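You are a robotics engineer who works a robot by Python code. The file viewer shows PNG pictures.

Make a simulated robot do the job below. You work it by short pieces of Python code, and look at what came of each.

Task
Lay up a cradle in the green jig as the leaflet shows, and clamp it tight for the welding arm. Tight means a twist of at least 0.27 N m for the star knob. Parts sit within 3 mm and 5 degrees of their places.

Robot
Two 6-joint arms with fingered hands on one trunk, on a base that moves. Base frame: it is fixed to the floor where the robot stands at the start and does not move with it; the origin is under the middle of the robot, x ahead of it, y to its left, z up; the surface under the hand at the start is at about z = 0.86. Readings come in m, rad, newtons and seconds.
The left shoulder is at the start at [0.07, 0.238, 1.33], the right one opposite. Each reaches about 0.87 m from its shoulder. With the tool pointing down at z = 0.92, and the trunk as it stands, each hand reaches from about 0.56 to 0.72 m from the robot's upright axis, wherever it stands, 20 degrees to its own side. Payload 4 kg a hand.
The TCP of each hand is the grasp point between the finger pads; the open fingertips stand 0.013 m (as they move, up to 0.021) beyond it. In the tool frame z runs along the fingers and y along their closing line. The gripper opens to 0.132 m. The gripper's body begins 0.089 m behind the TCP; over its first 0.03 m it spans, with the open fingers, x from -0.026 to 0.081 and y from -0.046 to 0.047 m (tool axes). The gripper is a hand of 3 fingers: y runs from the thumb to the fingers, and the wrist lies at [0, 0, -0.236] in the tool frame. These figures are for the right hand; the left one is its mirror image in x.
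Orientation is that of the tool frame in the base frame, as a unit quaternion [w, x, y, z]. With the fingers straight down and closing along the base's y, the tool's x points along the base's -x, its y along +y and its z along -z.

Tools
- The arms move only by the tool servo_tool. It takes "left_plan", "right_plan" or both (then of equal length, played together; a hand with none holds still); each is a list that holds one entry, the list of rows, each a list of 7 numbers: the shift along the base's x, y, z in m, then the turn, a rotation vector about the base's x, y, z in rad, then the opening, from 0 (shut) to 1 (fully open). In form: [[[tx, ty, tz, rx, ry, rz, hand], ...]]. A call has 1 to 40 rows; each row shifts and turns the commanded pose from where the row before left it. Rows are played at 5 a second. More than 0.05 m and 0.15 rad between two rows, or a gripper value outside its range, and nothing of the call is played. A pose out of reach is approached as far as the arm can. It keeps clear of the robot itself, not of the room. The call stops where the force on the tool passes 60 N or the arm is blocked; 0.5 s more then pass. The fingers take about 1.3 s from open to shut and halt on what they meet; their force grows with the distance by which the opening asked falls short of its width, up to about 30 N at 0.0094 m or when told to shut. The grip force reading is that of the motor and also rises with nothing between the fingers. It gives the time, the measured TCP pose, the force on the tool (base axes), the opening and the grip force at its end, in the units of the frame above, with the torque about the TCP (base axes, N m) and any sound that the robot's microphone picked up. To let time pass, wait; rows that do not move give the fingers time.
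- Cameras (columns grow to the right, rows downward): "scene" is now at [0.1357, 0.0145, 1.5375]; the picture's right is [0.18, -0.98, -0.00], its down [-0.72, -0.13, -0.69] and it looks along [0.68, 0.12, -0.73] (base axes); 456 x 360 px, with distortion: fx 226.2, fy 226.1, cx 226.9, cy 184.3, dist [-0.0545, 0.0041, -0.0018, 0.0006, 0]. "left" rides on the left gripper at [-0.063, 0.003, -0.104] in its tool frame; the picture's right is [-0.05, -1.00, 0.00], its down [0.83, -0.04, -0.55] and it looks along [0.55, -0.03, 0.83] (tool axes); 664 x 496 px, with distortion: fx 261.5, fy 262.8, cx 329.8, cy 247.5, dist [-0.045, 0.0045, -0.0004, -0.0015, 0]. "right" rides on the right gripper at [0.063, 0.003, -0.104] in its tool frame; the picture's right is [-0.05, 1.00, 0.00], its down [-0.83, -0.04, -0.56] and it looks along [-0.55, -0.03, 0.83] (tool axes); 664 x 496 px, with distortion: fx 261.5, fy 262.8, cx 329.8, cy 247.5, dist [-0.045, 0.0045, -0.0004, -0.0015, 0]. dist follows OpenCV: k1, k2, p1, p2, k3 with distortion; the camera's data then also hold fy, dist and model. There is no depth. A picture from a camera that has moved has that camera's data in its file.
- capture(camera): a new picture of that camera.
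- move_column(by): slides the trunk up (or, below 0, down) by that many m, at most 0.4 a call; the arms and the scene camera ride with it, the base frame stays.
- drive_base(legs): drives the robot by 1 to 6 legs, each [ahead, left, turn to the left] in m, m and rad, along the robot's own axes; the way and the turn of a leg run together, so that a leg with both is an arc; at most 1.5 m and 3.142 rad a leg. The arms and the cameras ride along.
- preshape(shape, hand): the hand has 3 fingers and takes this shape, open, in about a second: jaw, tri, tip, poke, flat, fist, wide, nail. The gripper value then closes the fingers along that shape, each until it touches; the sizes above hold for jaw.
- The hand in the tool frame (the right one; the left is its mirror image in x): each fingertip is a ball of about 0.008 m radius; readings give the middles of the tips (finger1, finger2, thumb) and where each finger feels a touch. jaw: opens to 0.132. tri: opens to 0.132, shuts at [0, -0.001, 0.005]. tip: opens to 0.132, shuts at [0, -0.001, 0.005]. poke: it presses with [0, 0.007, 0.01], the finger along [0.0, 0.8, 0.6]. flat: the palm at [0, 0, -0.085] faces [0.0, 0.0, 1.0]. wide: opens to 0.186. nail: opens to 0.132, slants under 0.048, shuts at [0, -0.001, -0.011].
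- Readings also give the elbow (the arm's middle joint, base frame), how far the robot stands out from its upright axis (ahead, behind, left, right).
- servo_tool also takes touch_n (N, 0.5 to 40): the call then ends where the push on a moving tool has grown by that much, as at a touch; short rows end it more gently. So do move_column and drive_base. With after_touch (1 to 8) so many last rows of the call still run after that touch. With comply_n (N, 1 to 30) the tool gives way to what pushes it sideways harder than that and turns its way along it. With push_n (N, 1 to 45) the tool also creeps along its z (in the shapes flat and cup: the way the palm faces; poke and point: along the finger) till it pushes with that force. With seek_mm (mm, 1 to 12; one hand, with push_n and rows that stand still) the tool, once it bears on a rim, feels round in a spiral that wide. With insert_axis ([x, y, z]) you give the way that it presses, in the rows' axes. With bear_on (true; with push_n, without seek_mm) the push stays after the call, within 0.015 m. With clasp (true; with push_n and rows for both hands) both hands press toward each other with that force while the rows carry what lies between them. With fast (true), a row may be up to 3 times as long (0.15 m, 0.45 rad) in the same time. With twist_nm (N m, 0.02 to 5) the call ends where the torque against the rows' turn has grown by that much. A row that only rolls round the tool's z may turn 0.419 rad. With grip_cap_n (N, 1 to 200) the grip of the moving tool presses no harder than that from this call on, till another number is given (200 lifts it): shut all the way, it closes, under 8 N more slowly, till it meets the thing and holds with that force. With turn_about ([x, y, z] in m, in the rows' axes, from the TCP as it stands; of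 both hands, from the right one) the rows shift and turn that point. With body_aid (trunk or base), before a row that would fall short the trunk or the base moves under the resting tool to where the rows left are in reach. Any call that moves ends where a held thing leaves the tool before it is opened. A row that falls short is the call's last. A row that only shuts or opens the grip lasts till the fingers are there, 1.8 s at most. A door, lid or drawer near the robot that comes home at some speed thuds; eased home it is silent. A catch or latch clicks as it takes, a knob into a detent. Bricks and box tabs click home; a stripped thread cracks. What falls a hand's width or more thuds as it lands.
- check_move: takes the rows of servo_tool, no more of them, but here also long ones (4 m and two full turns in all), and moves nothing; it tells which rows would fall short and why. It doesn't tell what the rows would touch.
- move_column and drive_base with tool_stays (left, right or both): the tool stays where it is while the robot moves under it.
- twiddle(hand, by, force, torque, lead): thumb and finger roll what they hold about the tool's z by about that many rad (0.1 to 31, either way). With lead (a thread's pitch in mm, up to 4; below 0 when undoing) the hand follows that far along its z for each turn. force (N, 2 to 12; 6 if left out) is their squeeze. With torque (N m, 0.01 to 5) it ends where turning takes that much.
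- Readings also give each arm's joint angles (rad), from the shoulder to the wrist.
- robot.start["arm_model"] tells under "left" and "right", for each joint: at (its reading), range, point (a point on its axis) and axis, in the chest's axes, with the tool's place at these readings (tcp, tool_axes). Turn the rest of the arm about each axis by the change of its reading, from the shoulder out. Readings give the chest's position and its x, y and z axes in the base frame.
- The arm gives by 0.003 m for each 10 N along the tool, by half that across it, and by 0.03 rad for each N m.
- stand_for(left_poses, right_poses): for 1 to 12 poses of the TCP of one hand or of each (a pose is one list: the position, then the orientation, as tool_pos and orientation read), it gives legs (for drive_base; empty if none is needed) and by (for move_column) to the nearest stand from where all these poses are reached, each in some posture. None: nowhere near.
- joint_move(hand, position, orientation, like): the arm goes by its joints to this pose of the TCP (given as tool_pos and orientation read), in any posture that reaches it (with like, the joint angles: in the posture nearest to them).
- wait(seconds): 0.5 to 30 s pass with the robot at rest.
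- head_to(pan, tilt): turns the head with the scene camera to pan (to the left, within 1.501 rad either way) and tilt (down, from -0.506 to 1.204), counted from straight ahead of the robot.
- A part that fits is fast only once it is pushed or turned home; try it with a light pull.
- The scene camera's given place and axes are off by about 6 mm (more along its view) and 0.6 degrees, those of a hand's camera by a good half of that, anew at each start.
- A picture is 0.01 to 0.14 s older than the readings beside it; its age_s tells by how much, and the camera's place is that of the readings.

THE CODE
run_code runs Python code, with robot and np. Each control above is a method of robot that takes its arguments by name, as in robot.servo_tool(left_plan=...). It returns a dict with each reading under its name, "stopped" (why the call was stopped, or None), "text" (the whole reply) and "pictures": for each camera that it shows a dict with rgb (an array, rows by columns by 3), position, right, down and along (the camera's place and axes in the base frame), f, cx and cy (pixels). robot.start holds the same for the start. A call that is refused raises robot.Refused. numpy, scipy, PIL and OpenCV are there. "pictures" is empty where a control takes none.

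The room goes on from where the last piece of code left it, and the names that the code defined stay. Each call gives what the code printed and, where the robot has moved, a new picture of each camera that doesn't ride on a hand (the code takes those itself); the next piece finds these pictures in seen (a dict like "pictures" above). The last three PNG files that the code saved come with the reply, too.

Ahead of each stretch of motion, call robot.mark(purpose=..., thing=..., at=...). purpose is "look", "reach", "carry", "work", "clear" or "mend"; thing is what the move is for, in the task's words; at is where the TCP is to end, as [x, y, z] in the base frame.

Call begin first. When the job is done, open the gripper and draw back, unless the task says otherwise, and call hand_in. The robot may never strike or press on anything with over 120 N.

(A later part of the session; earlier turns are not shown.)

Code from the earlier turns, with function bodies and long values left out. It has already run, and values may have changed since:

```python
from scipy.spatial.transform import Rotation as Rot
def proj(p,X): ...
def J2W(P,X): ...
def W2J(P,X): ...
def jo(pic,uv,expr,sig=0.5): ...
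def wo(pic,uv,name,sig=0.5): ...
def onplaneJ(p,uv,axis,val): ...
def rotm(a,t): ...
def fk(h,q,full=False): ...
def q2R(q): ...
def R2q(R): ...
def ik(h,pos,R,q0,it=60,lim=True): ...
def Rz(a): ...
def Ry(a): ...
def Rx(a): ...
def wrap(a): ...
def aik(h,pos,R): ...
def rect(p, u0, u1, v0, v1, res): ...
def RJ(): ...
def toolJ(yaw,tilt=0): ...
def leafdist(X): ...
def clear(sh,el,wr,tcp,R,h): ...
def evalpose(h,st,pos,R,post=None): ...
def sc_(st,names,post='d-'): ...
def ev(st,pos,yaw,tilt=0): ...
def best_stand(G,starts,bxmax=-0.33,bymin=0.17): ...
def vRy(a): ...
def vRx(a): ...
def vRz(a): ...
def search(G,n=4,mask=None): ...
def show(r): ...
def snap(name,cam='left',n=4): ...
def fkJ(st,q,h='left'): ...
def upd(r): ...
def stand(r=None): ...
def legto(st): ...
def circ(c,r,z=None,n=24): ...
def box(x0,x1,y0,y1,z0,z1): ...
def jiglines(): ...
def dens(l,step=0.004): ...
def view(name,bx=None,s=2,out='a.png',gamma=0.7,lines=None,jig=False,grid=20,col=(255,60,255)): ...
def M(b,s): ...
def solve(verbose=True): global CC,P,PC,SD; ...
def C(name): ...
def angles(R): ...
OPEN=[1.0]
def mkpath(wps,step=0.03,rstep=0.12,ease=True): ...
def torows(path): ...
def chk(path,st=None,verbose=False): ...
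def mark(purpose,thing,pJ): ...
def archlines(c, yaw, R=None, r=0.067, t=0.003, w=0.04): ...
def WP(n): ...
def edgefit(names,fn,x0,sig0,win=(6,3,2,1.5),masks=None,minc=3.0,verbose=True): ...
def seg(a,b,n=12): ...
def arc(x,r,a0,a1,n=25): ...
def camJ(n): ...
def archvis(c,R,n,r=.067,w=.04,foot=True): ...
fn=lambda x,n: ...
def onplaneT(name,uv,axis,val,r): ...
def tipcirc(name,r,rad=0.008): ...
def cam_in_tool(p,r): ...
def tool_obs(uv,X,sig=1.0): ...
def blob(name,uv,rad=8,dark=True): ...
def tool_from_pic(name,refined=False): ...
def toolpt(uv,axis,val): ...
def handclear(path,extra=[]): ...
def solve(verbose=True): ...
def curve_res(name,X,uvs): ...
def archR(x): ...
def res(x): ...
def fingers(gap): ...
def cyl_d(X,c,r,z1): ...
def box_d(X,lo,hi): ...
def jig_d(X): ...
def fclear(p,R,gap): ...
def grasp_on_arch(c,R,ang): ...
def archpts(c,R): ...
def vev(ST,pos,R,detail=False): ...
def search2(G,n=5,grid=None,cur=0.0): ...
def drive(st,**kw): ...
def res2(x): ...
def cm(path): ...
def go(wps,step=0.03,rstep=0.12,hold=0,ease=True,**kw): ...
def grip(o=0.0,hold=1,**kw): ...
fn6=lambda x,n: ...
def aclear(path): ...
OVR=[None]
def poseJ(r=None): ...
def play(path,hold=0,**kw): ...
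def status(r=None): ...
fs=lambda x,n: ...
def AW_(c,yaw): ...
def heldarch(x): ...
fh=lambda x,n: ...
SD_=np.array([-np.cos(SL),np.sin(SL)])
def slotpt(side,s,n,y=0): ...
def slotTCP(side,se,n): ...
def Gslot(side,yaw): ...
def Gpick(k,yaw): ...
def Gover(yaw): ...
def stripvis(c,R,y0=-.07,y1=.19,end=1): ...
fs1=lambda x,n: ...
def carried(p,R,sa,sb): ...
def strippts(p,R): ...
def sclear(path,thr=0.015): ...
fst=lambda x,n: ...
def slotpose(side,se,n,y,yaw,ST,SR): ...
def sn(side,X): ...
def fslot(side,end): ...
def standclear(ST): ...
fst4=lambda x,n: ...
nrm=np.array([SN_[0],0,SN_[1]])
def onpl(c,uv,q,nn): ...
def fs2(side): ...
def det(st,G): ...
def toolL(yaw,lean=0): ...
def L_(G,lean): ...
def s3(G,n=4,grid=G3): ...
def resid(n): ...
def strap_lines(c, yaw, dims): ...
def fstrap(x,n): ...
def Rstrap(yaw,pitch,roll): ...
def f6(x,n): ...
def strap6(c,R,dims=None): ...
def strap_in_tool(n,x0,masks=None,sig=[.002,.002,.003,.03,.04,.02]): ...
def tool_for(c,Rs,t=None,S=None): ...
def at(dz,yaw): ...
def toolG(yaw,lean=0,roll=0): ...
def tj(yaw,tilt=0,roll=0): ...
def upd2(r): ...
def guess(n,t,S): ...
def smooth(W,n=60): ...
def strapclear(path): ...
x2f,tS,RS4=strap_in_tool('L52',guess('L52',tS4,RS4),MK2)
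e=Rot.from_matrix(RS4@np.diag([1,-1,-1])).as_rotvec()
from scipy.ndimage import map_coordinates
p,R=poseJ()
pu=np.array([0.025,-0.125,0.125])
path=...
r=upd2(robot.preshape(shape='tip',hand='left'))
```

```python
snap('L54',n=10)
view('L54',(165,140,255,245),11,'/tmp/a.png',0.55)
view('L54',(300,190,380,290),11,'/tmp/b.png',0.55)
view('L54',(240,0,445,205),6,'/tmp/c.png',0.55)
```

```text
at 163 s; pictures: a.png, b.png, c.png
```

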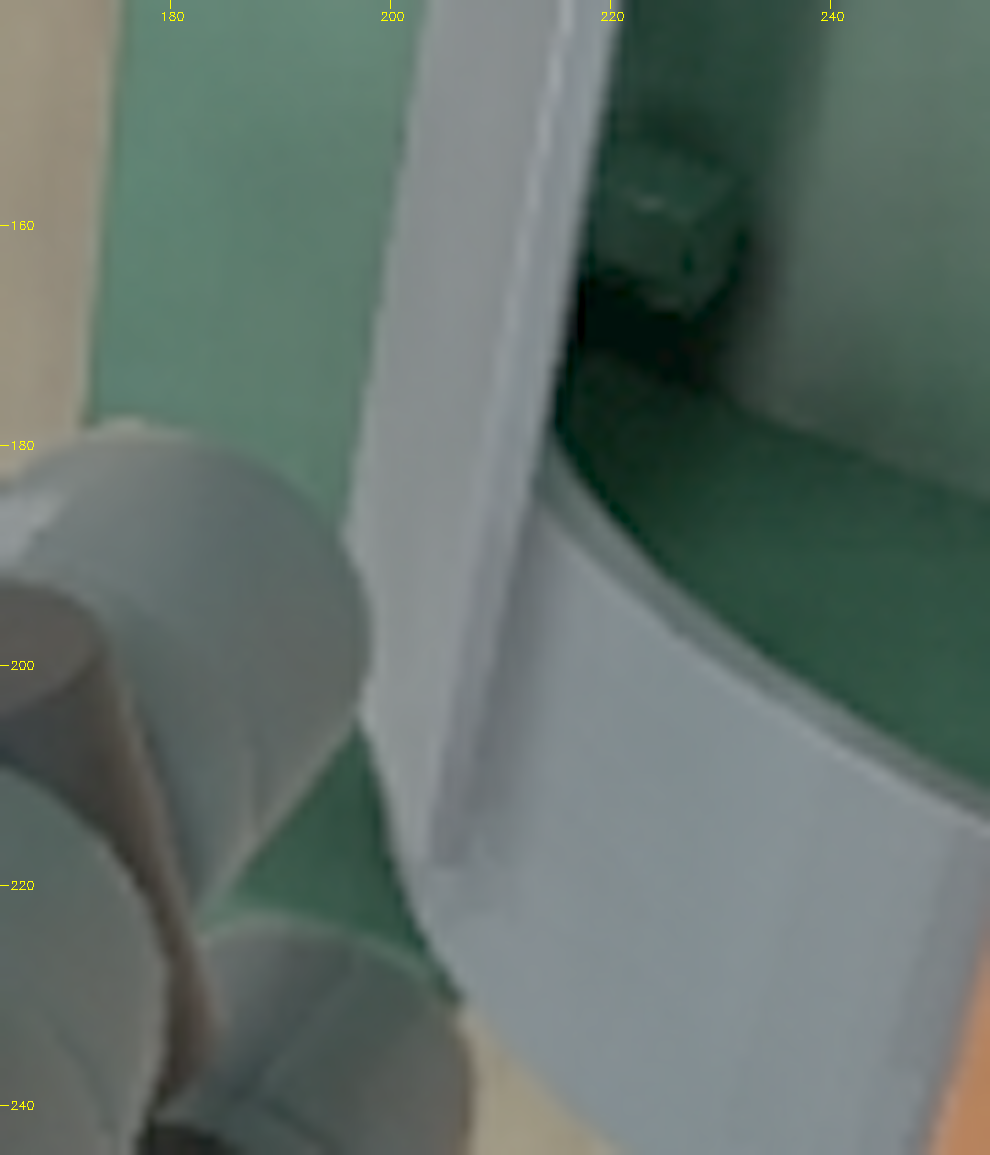

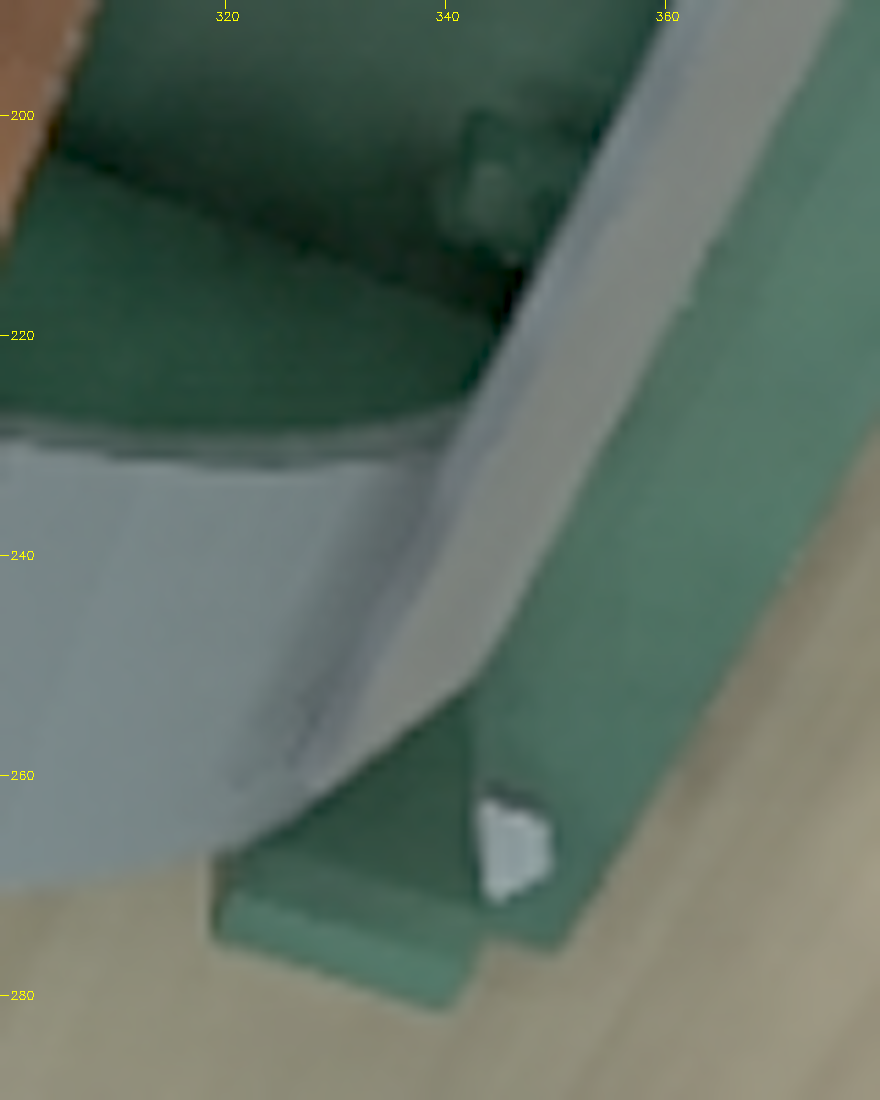

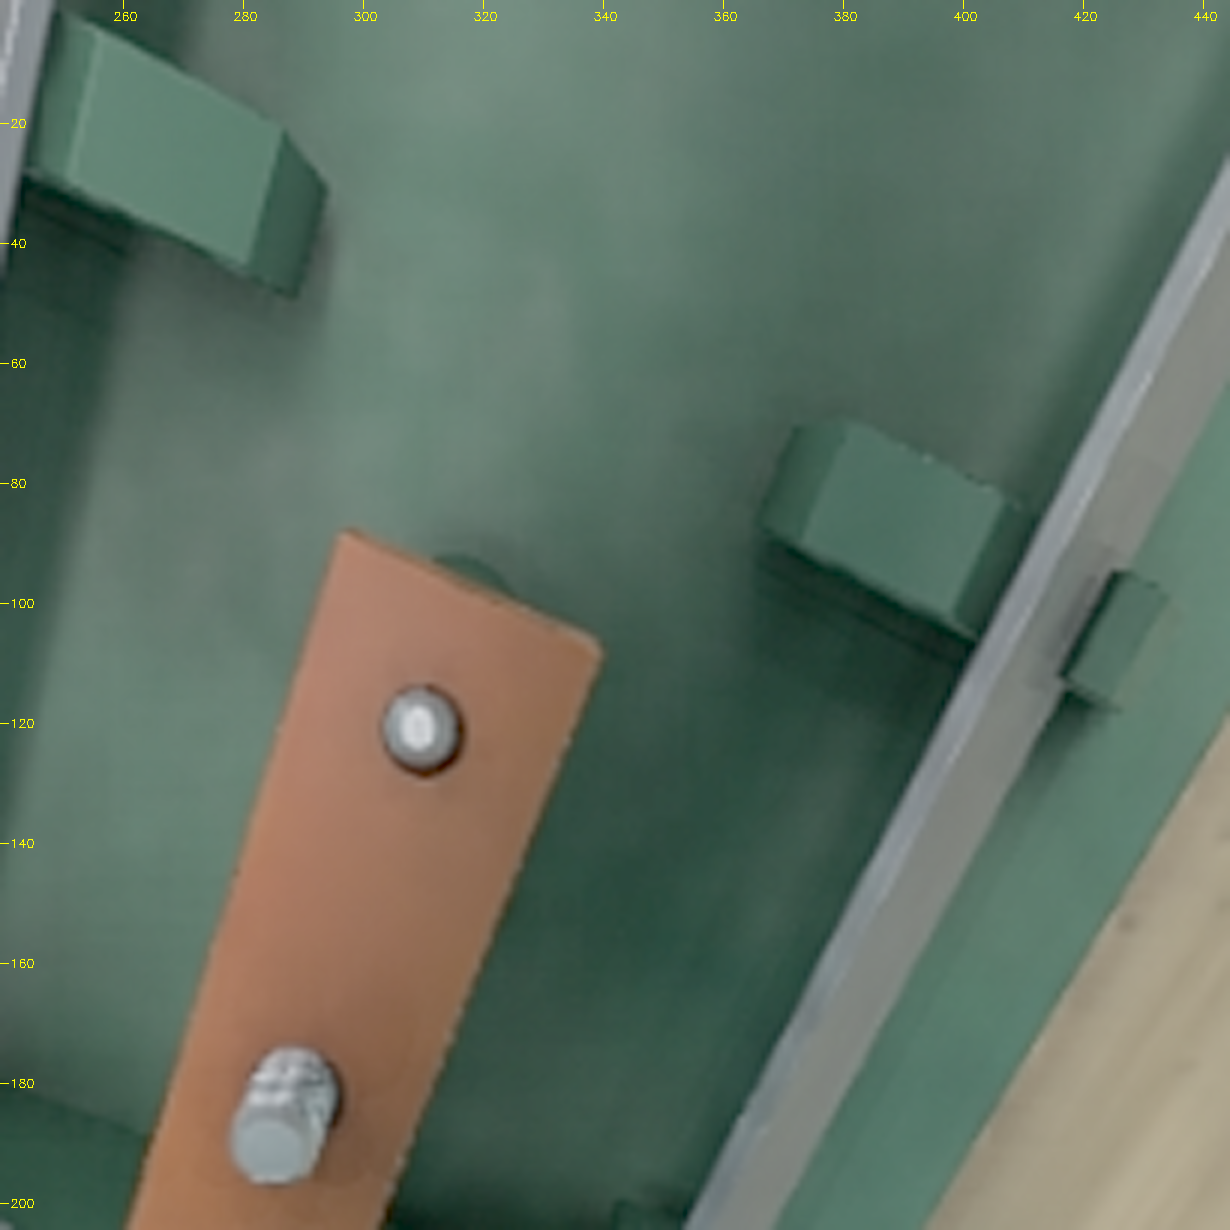

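```python
n='L54'; m=M((240,0),6)
jo(n,m(283,128),'-qx0,-qy+qt,qz0',0.6); jo(n,m(247,265),'-qx0,-qy-qt,qz0',0.6); jo(n,m(99,27),'-qx2,-qy+qt,qz2',0.7); jo(n,m(69,186),'-qx2,-qy-qt,qz2',0.7); jo(n,m(296,299),'-qx0,-qy-qt,0',0.7); jo(n,m(330,189),'-qx0,-qy+qt,0',0.7)
jo(n,m(850,418),'qx0,-qy+qt,qz0',0.7); jo(n,m(798,542),'qx0,-qy-qt,qz0',0.7); jo(n,m(1005,490),'qx2,-qy+qt,qz2',0.8); jo(n,m(949,620),'qx2,-qy-qt,qz2',0.8)
jo(n,m(419,727),'0,-ny,nz',0.4); jo(n,m(273,1148),'0,-sy,sz',0.5)
m=M((300,190),11)
jo(n,m(554,954),'px,-py,0',0.7); jo(n,m(447,1012),'x1,-o1,oh',0.7); jo(n,m(213,938),'x0,-o1,oh',0.7)
solve(False); resid(n)
print('far',[np.round(onpl(C(n),m(*q),slotpt(1,0.0303,0),np.array([SD_[0],0,SD_[1]]))*1000,1) for q in [(316,783),(290,768)]], np.round(onplaneJ(C(n),m(481,675),2,0.0235)*1000,1))
m2=M((165,140),11)
print('near',[np.round(onpl(C(n),m2(*q),slotpt(-1,0.0303,0),np.array([-SD_[0],0,SD_[1]]))*1000,1) for q in [(428,865),(463,868)]])
print('far left',np.round(onpl(C('L41'),M((120,160),8)(522,443),slotpt(1,0.0303,0),np.array([SD_[0],0,SD_[1]]))*1000,1),np.round(onplaneJ(C('L41'),M((120,160),8)(503,190),2,0.0235)*1000,1))
def stripl(side,yc,L=0.385):
    Rs=Ry(np.radians(side*58.5)); c=slotpt(side,0.0153,0.0038,yc)
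    return [c+l@Rs.T for l in box(-.015,.015,-L/2,L/2,-.004,0)]
LL=stripl(1,0)+stripl(-1,0)
view(n,(165,140,255,245),10,'/tmp/a.png',0.55,lines=LL); view(n,(300,190,380,290),10,'/tmp/b.png',0.55,lines=LL); view('L41',(150,160,240,240),10,'/tmp/c.png',0.7,lines=LL)
```

```text
[('-qx0,-qy+qt,qz0', [0.1, 0.3]), ('-qx0,-qy-qt,qz0', [0.0, 0.3]), ('-qx2,-qy+qt,qz2', [-0.3, 0.4]), ('-qx2,-qy-qt,qz2', [-0.7, -1.3]), ('-qx0,-qy-qt,0', [0.3, -0.2]), ('-qx0,-qy+qt,0', [-0.2, -0.4]), ('qx0,-qy+qt,qz0', [0.1, 0.6]), ('qx0,-qy-qt,qz0', [0.1, -0.3]), ('qx2,-qy+qt,qz2', [0.2, 1.3]), ('qx2,-qy-qt,qz2', [-0.1, -0.8]), ('0,-ny,nz', [0.0, 0.0]), ('0,-sy,sz', [0.1, -0.2]), ('px,-py,0', [0.3, 0.3]), ('x1,-o1,oh', [0.2, -0.1]), ('x0,-o1,oh', [-0.1, -0.2])]
L54 [  26.  -125.3  125. ] [-160.32    0.31   -0.02]
far [array([  52.9, -193.8,   48.9]), array([  50.9, -194.2,   47.6])] [  69.1 -195.1   23.5]
near [array([ -52.5, -193.3,   48.6]), array([ -50.5, -193.4,   47.4])]
far left [ 53.4 190.2  49.2] [ 69.1 190.6  23.5]
at 163 s; pictures: a.png, b.png, c.png
```

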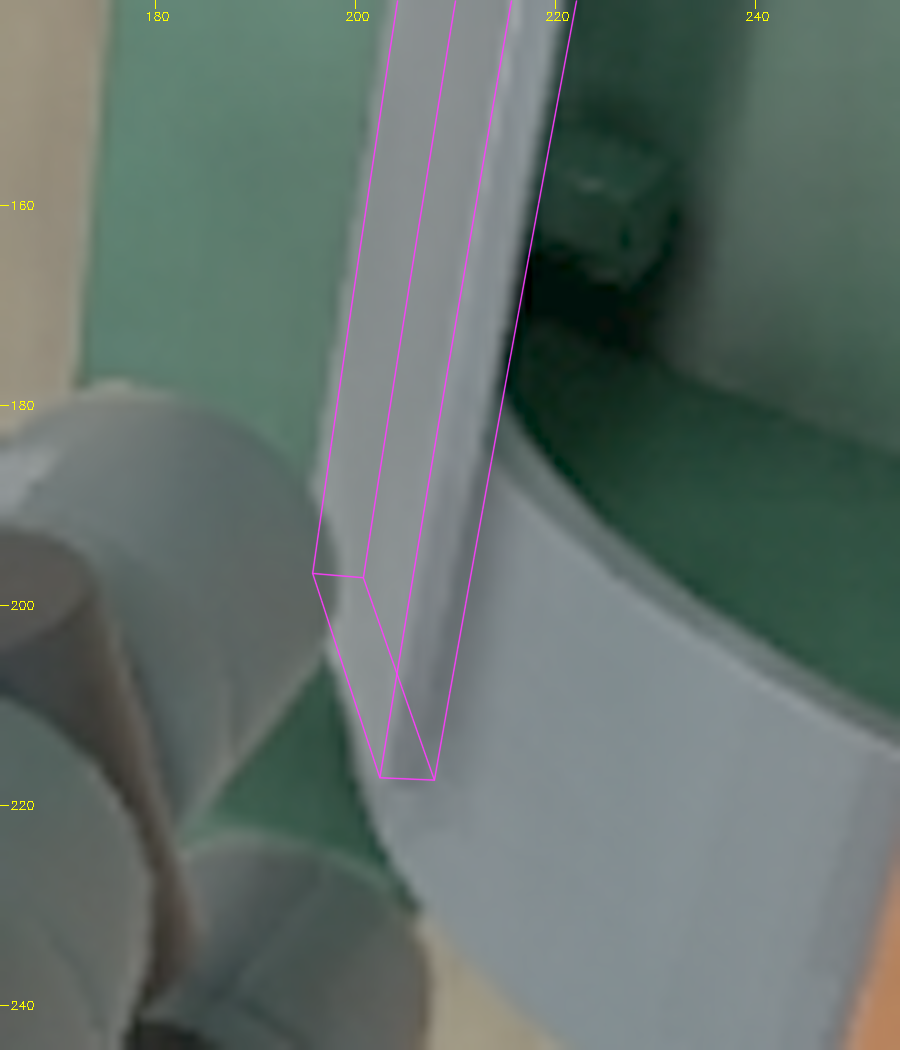

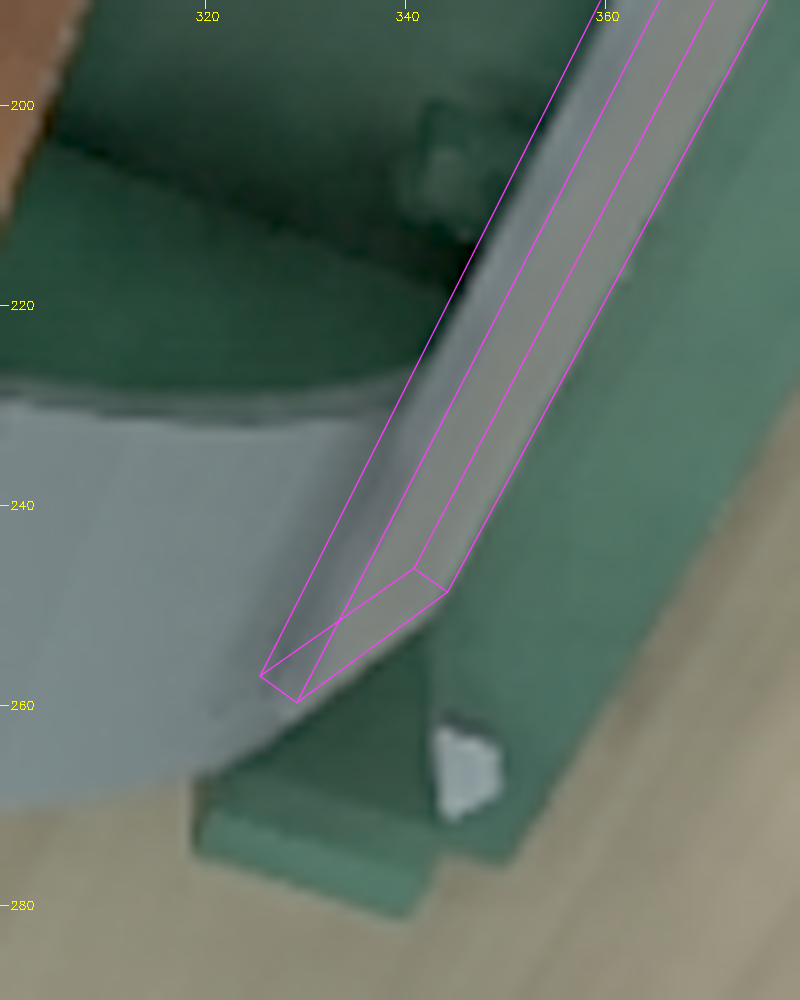

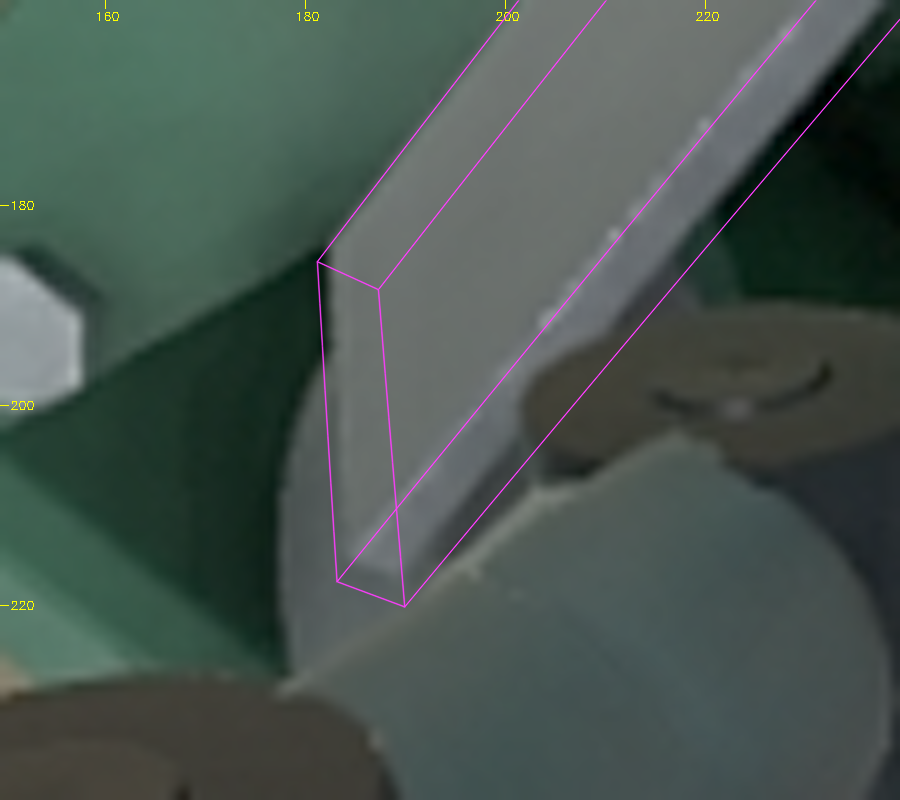

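```python
k1=WP('k1'); yk=-90
pp=np.array([k1[0]-0.003,k1[1]-0.002,0.036])
W=[(np.array([0.10,-0.085,0.115]),toolJ(-146),0.75),(np.array([0.21,0.02,0.08]),toolJ(-125),0.5),(np.array([0.32,0.19,0.046]),toolJ(-102),0.42),(pp,toolJ(yk),0.42)]
path=mkpath(smooth(W),0.042,0.13); chk(path); handclear(path); print(cm(path))
mark('reach','star knob',pp)
r=play(path); print(r['left_fingertips'])
snap('L55',n=6); view('L55',None,2,'/tmp/a.png',0.8); view('L55',(270,130,400,260),8,'/tmp/b.png',0.55)
```

```text
rows 16 min margin 0.098 at 15 min clearance 0.044 max dq 0.14
hand-leaflet clearance 0.143 at 11
True
t 166.3 stop None | J [371.1 317.2  34.6] ang [-89.57   0.11  -0.02] | F_J [-0.1 -0.3 -0.8] T_J [ 0.04 -0.02  0.  ] | gap 0.0551 grip 0.0 | dz 0.159 {}
[[-0.0129, 0.0348, 0.0059], [0.0124, 0.0355, 0.0053], [0.0, -0.0366, 0.0054]]
at 166 s; pictures: scene, a.png, b.png
```

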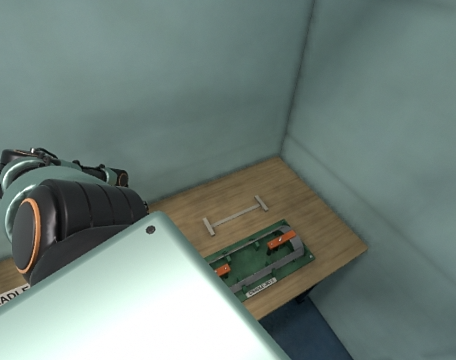

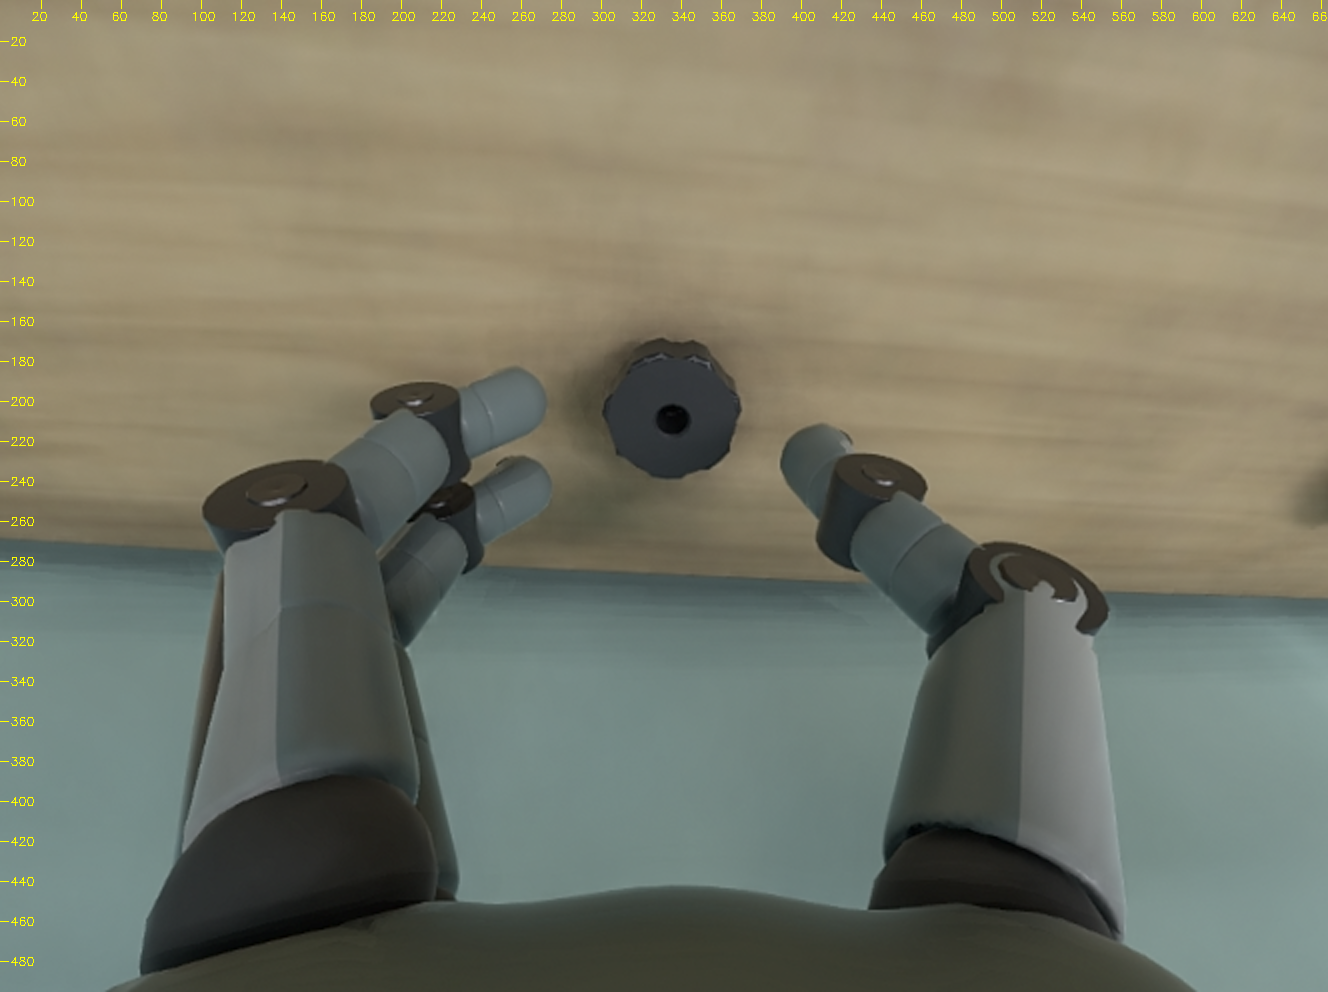

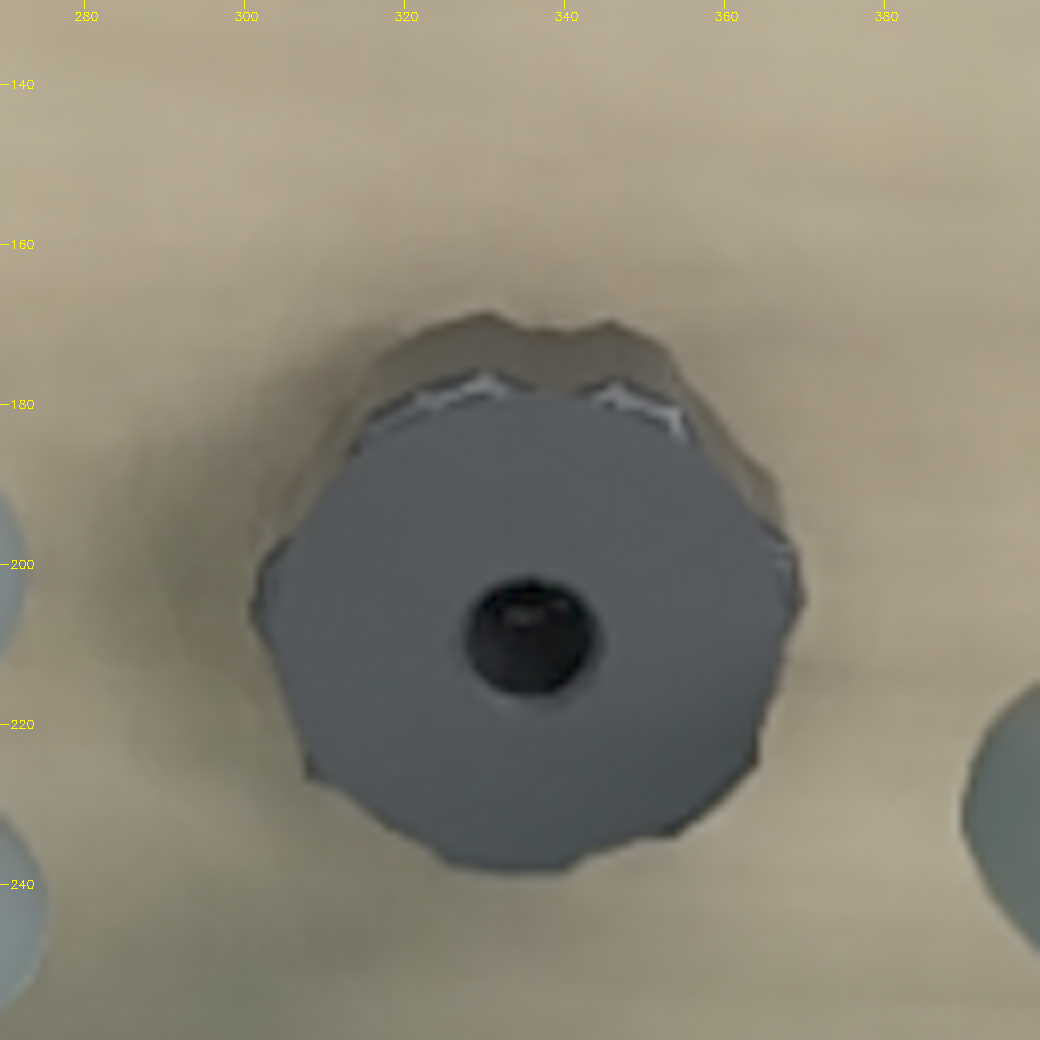

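```python
n='L55'; m=M((270,130),8); wo(n,m(531,636),'k1',0.3)
wo('L40',M((0,270),7)(145,199),'k1',0.7)
wo('L47',M((345,310),14)(484,600),'k2',0.4)
solve(False); resid(n); k1=WP('k1'); print(k1,WP('k2'))
for q in [(248,607),(305,776),(450,867),(567,872),(678,836),(758,765),(806,598),(683,415),(617,383),(487,373),(370,420),(550,393),(320,500),(775,680),(620,845),(465,636),(598,636)]:
    X=onplaneJ(C(n),m(*q),2,k1[2])-k1; print(q,round(np.hypot(*X[:2])*1000,1),round(np.degrees(np.arctan2(X[1],X[0]))))
for zz in (-0.002,-0.004,-0.006): print(zz,[round(np.hypot(*(onplaneJ(C(n),m(*q),2,zz)-k1)[:2])*1000,1) for q in [(487,311),(610,321),(550,330)]])
```

```text
[('k1', [-0.0, 0.0])]
L55 [371.2 316.7  36.1] [-89.7    0.26  -0.04]
[0.3723 0.3194 0.0097] [0.3834 0.5868 0.0102]
(248, 607) 19.4 -93
(305, 776) 19.4 -52
(450, 867) 19.4 -14
(567, 872) 19.2 12
(678, 836) 19.3 38
(758, 765) 19.2 62
(806, 598) 18.9 102
(683, 415) 18.4 152
(617, 383) 18.6 167
(487, 373) 18.7 -167
(370, 420) 18.6 -142
(550, 393) 17.1 -180
(320, 500) 17.2 -122
(775, 680) 17.3 82
(620, 845) 18.0 25
(465, 636) 4.5 -87
(598, 636) 4.6 94
-0.002 [np.float64(19.0), np.float64(18.9), np.float64(17.5)]
-0.004 [np.float64(18.4), np.float64(18.3), np.float64(16.9)]
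-0.006 [np.float64(17.8), np.float64(17.7), np.float64(16.2)]
at 166 s; pictures: none, as the robot has not moved
```

```python
Rk=toolJ(-103); pk=np.array([k1[0],k1[1],0.0085])-Rk[:,1]*0.0008
OVR[0]=tool_from_pic('L55',True)
path=mkpath([(pk+[0,0,0.016],toolJ(-100),0.38),(pk,Rk,0.36)],0.012,0.12); chk(path); print(cm(path))
mark('reach','star knob',pk)
r=play(path+[(pk,Rk,0.0)],hold=2,grip_cap_n=14); print(r['left_fingertips'])
snap('L56',n=6); view('L56',(220,140,460,320),5,'/tmp/b.png',0.55)
```

```text
rows 5 min margin 0.107 at 0 min clearance 0.12 max dq 0.1
True
t 170.4 stop None | J [369.  322.3   7.1] ang [-102.94   -0.22    0.06] | F_J [-0.1 -0.   0.1] T_J [-0.03 -0.    0.01] | gap 0.0304 grip 13.9 | dz 0.159 {'left_touch': [[-0.0087, 0.0173, 0.0052], [0.0093, 0.0174, 0.0049], [-0.0002, -0.017, 0.0044]]}
[[-0.012, 0.0211, 0.0047], [0.0119, 0.0231, 0.0048], [0.0005, -0.0228, 0.0038]]
at 170 s; pictures: scene, b.png
```

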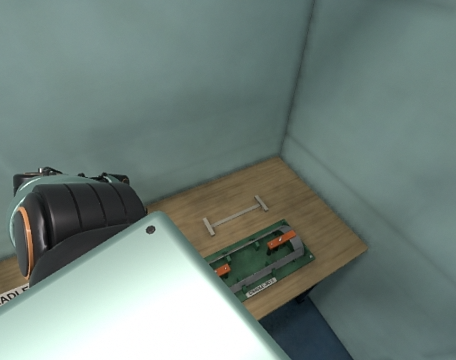

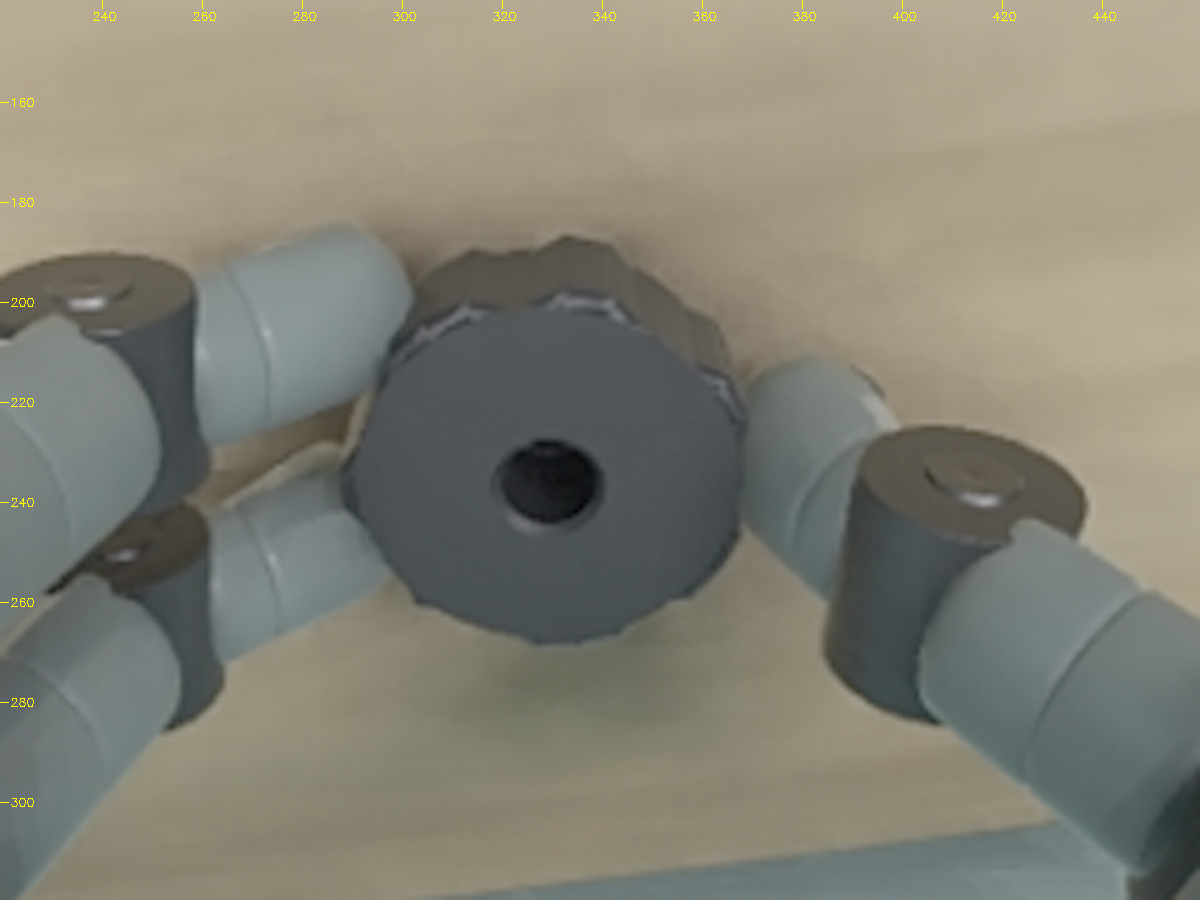

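```python
def knob_lines(c,ph0):
    a=np.linspace(0,2*np.pi,85); 
    return [circ(c,0.00455,n=24)]
def knob_in_tool(n,z0):
    pt,Rt=tool_from_pic(n,True); c=C(n); a=c['f32'].mean(2); sub=a[215:258,308:352]
    w=(sub<0.62*np.median(sub)).astype(float); yy,xx=np.mgrid[215:258,308:352]; uv=np.array([(w*xx).sum(),(w*yy).sum()])/w.sum()
    X=toolpt(uv,2,z0); print('hole px',uv.round(2),'area',w.sum(),'tool',np.round(X*1000,2)); return X
pt,Rt=tool_from_pic('L56'); print(np.round(pt*1000,1))
tK=knob_in_tool('L56',-0.0015)
m=M((220,140),5)
for z0 in (-0.003,-0.0015,0):
    Q=np.array([toolpt(m(*q),2,z0) for q in [(340,478),(412,602),(540,644),(620,637),(692,593),(742,525),(748,418),(607,294),(563,291),(465,307)]]); cc=toolpt(m(549,482),2,z0); print(z0,np.round(cc*1000,2),np.round(np.hypot(*(Q-cc)[:,:2].T)*1000,1))
p,R=poseJ(); Rh=toolJ(-103); ph=np.array([0,-P['sy'],0.1205])-Rh@tK
W=[(p+[0,0,0.012],Rh,0),(np.array([0.345,0.25,0.042]),Rh,0),(np.array([0.26,0.08,0.065]),Rh,0),(np.array([0.14,-0.06,0.105]),Rh,0),(np.array([0.05,-0.118,0.126]),Rh,0),(ph,Rh,0)]
path=[(p+[0,0,0.004],R,0)]+mkpath(smooth(W),0.038,0.13); chk(path); handclear(path); print(cm(path))
mark('carry','star knob',ph)
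r=play(path); print(r['left_fingertips'])
snap('L57',n=6); view('L57',None,2,'/tmp/a.png',0.8,jig=True); knob_in_tool('L57',-0.0015)
```

```text
[371.2 320.5   7.2]
hole px [329.89 235.95] area 286.0 tool [ 1.79  1.07 -1.5 ]
-0.003 [ 0.91  1.34 -3.  ] [19.1 19.  18.8 19.2 18.7 18.7 18.9 19.  18.6 18.6]
-0.0015 [ 1.83  1.3  -1.5 ] [19.4 19.3 19.1 19.5 19.  18.9 19.1 19.3 18.9 18.8]
0 [2.74 1.25 0.  ] [19.6 19.6 19.3 19.8 19.2 19.2 19.4 19.5 19.2 19.1]
rows 20 min margin 0.08 at 19 min clearance 0.043 max dq 0.13
hand-leaflet clearance 0.143 at 5
True
t 175.4 stop None | J [   0.5 -127.8  119.3] ang [-102.94   -0.11    0.03] | F_J [0.1 0.3 0.3] T_J [-0.04  0.    0.03] | gap 0.0304 grip 14.0 | dz 0.159 {'left_touch': [[-0.0086, 0.0175, 0.0049], [0.0097, 0.0173, 0.0056], [0.0006, -0.0174, 0.0039]]}
[[-0.012, 0.0211, 0.0047], [0.0119, 0.0231, 0.0048], [0.0005, -0.0228, 0.0038]]
hole px [329.3  236.02] area 307.0 tool [ 1.84  1.34 -1.5 ]
at 175 s; pictures: scene, a.png
```

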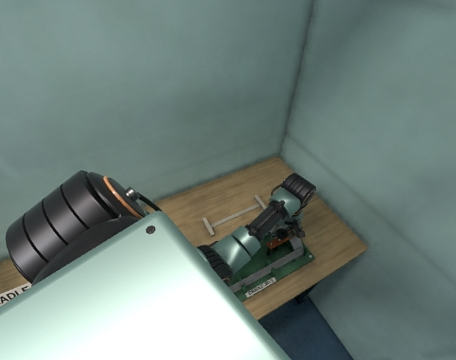

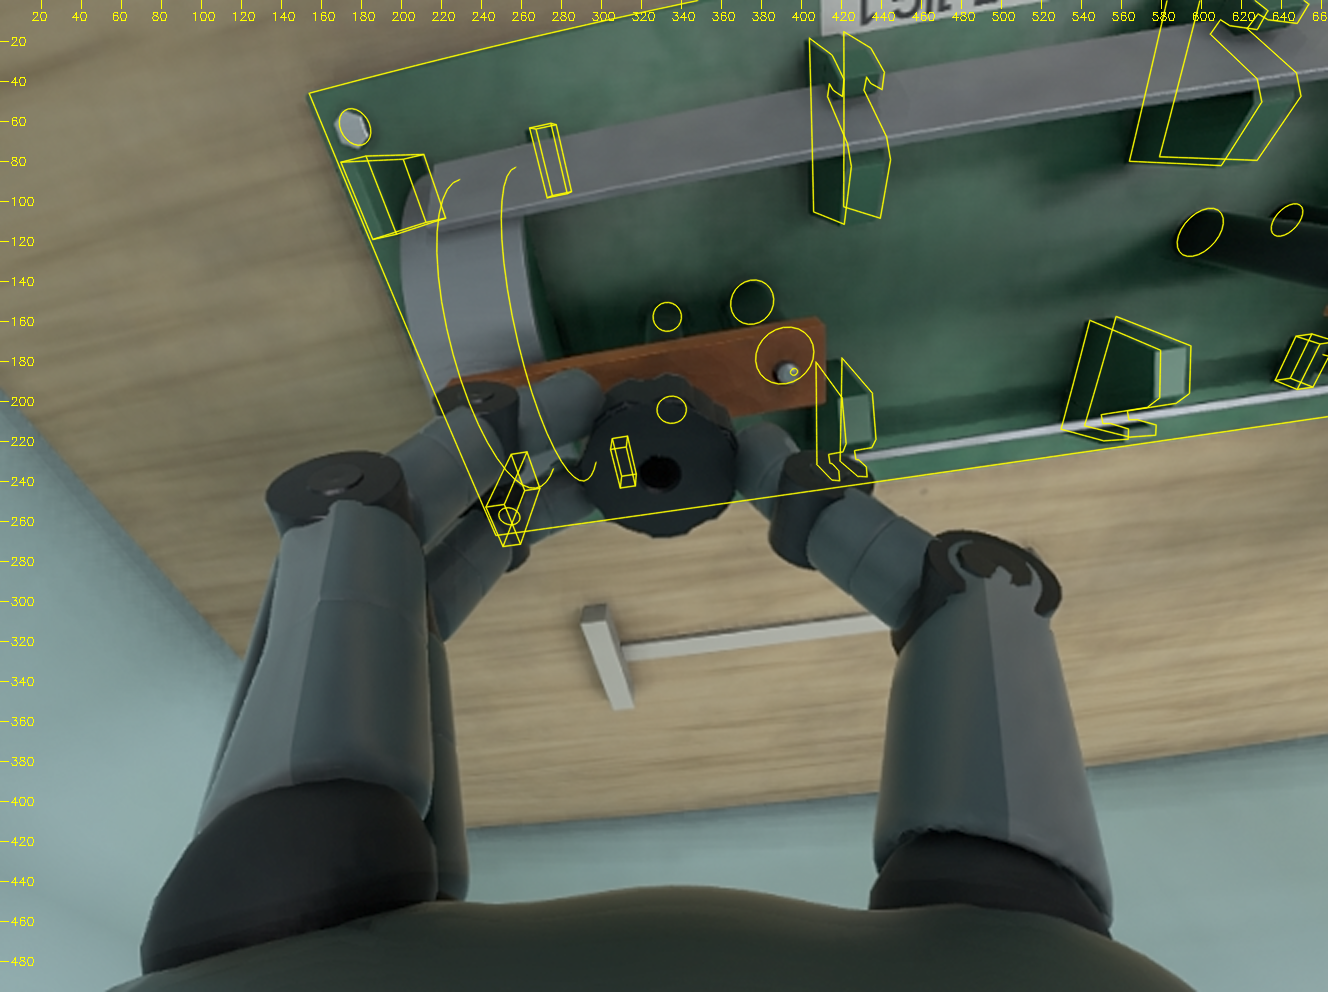

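```python
view('L57',(145,35,295,130),8,'/tmp/a.png',0.55)
view('L57',(360,5,470,230),5,'/tmp/b.png',0.5)
view('L57',(520,30,664,225),6,'/tmp/c.png',0.5)
```

```text
at 175 s; pictures: a.png, b.png, c.png
```

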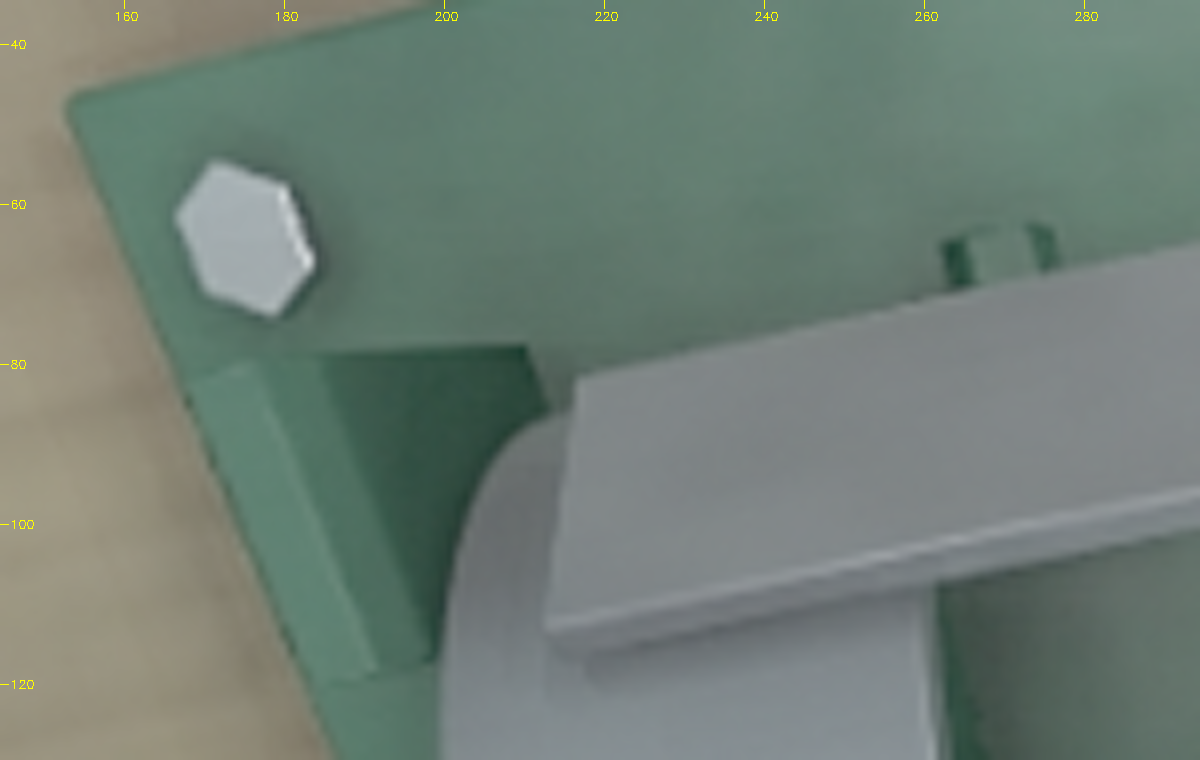

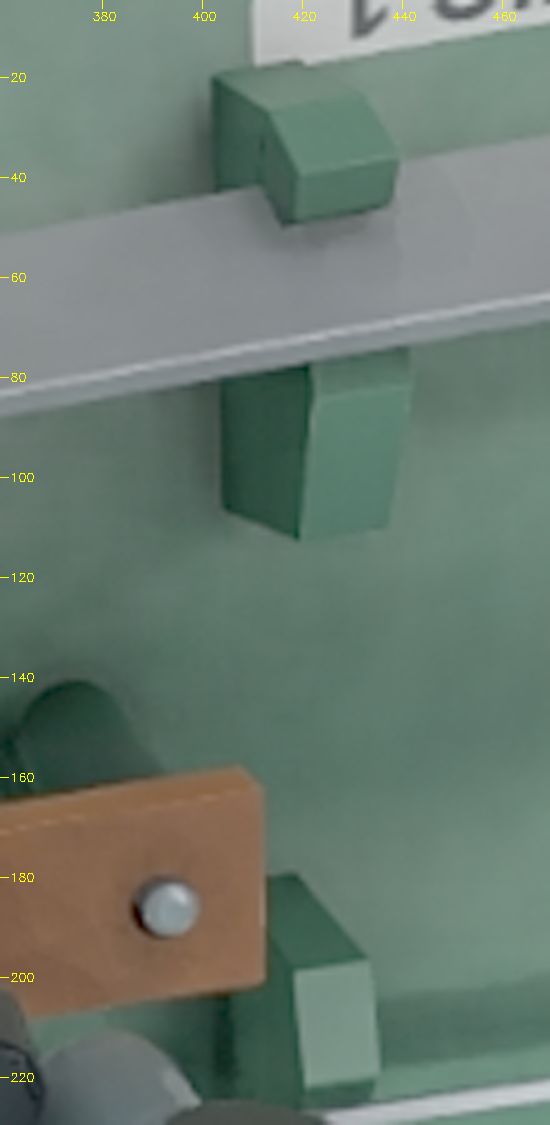

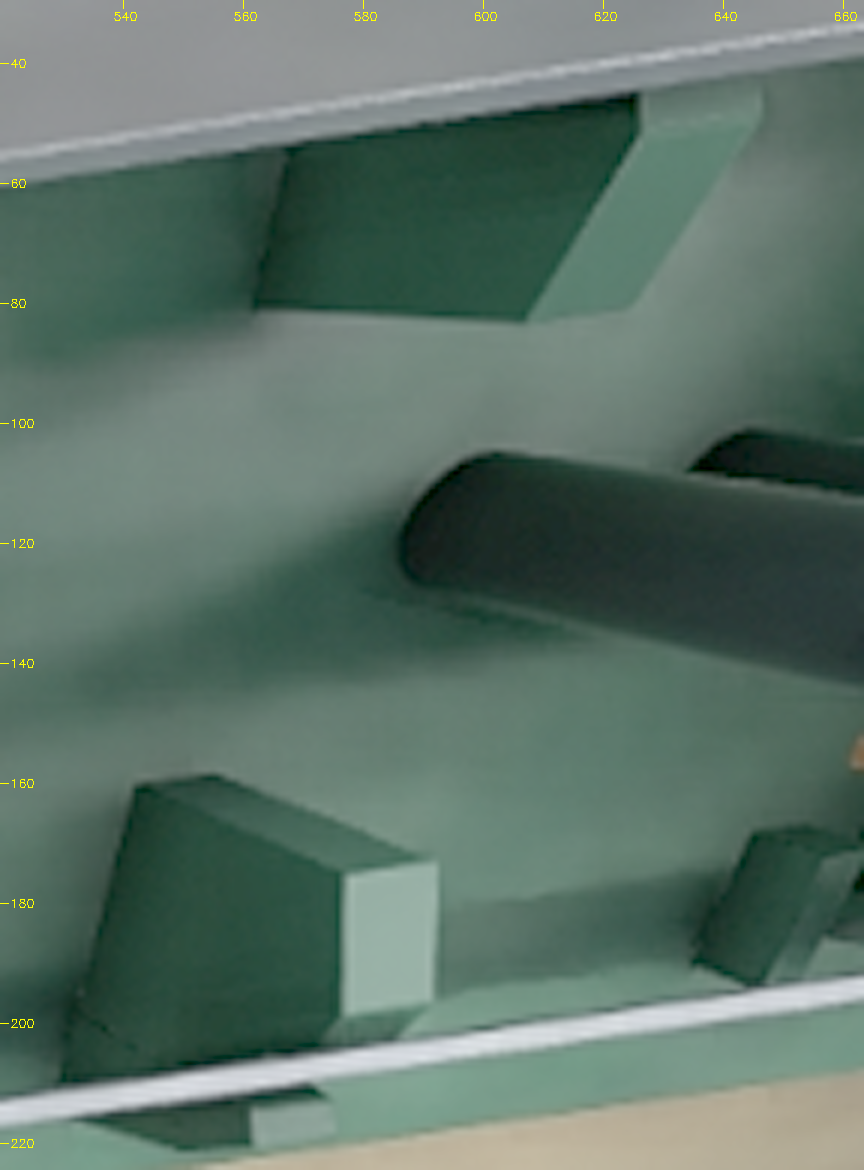

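```python
n='L57'; m=M((145,35),8)
jo(n,m(63,97),'-px,-py,0',0.8); jo(n,m(246,239),'-bx,-by,bz',0.5); jo(n,m(528,345),'-x1,-o0,0',0.7); jo(n,m(940,240),'-x1,-i1,0',0.8)
e3,e4=m(576,378),m(545,629)
m=M((360,5),5)
jo(n,m(212,75),'-qx1,-qy-qt,0',0.6); jo(n,m(222,508),'-qx0,-qy-qt,0',0.6); jo(n,m(300,541),'-qx0,-qy-qt,qz0',0.6); jo(n,m(387,526),'-qx0,-qy+qt,qz0',0.7); jo(n,m(315,397),'-qx2,-qy-qt,qz2',0.7); jo(n,m(410,381),'-qx2,-qy+qt,qz2',0.7)
jo(n,m(296,874),'qx0,-qy+qt,0',0.6); jo(n,m(294,970),'qx0,-qy-qt,qz0',0.6); jo(n,m(370,959),'qx0,-qy+qt,qz0',0.6); jo(n,m(305,1088),'qx2,-qy-qt,qz2',0.7)
jo(n,m(170,909),'0,-ny,nz-0.0007',0.4)
m=M((520,30),6)
jo(n,m(252,309),'-qx0,qy-qt,0',0.7); jo(n,m(526,321),'-qx0,qy-qt,qz0',0.7); jo(n,m(134,785),'qx0,qy-qt,0',0.7); jo(n,m(342,874),'qx0,qy-qt,qz0',0.7); jo(n,m(438,861),'qx0,qy+qt,qz0',0.7)
solve(False); resid(n)
print('near strip right end',[np.round(onpl(C(n),uv,slotpt(-1,0,0.0038),nrm*[-1,1,1])*1000,1) for uv in (e3,e4)])
tK=np.array([0.0010,0.0013,-0.0027]); pt,Rt=tool_from_pic(n,True)
print('knob top',np.round((pt+Rt@tK)*1000,2),'bottom',np.round((pt+Rt@(tK+[0,0,.022]))*1000,2),'stud',-P['sy'],P['sz'])
```

```text
[('-px,-py,0', [-0.2, 0.6]), ('-bx,-by,bz', [-0.1, -0.2]), ('-x1,-o0,0', [-0.7, -0.0]), ('-x1,-i1,0', [3.0, 0.6]), ('-qx1,-qy-qt,0', [-0.2, 0.1]), ('-qx0,-qy-qt,0', [0.2, 0.1]), ('-qx0,-qy-qt,qz0', [-0.4, -0.1]), ('-qx0,-qy+qt,qz0', [0.1, -0.1]), ('-qx2,-qy-qt,qz2', [-0.1, -0.0]), ('-qx2,-qy+qt,qz2', [0.4, -0.2]), ('qx0,-qy+qt,0', [-0.2, -0.3]), ('qx0,-qy-qt,qz0', [-0.0, 0.4]), ('qx0,-qy+qt,qz0', [-0.1, 0.3]), ('qx2,-qy-qt,qz2', [-0.1, -0.2]), ('0,-ny,nz-0.0007', [0.0, -0.3]), ('-qx0,qy-qt,0', [0.1, -0.0]), ('-qx0,qy-qt,qz0', [-0.2, 0.3]), ('qx0,qy-qt,0', [0.3, -0.1]), ('qx0,qy-qt,qz0', [0.6, 0.1]), ('qx0,qy+qt,qz0',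 [-0.3, 0.0])]
L57 [   0.8 -129.1  120.3] [-102.78   -0.12    0.14]
near strip right end [array([ -69.2, -193.6,   23. ]), array([ -52.8, -192.6,   49.7])]
knob top [   1.47 -130.6   123.04] bottom [   1.42 -130.54  101.04] stud -0.12795612527276848 0.09348582917233672
at 175 s; pictures: none, as the robot has not moved
```

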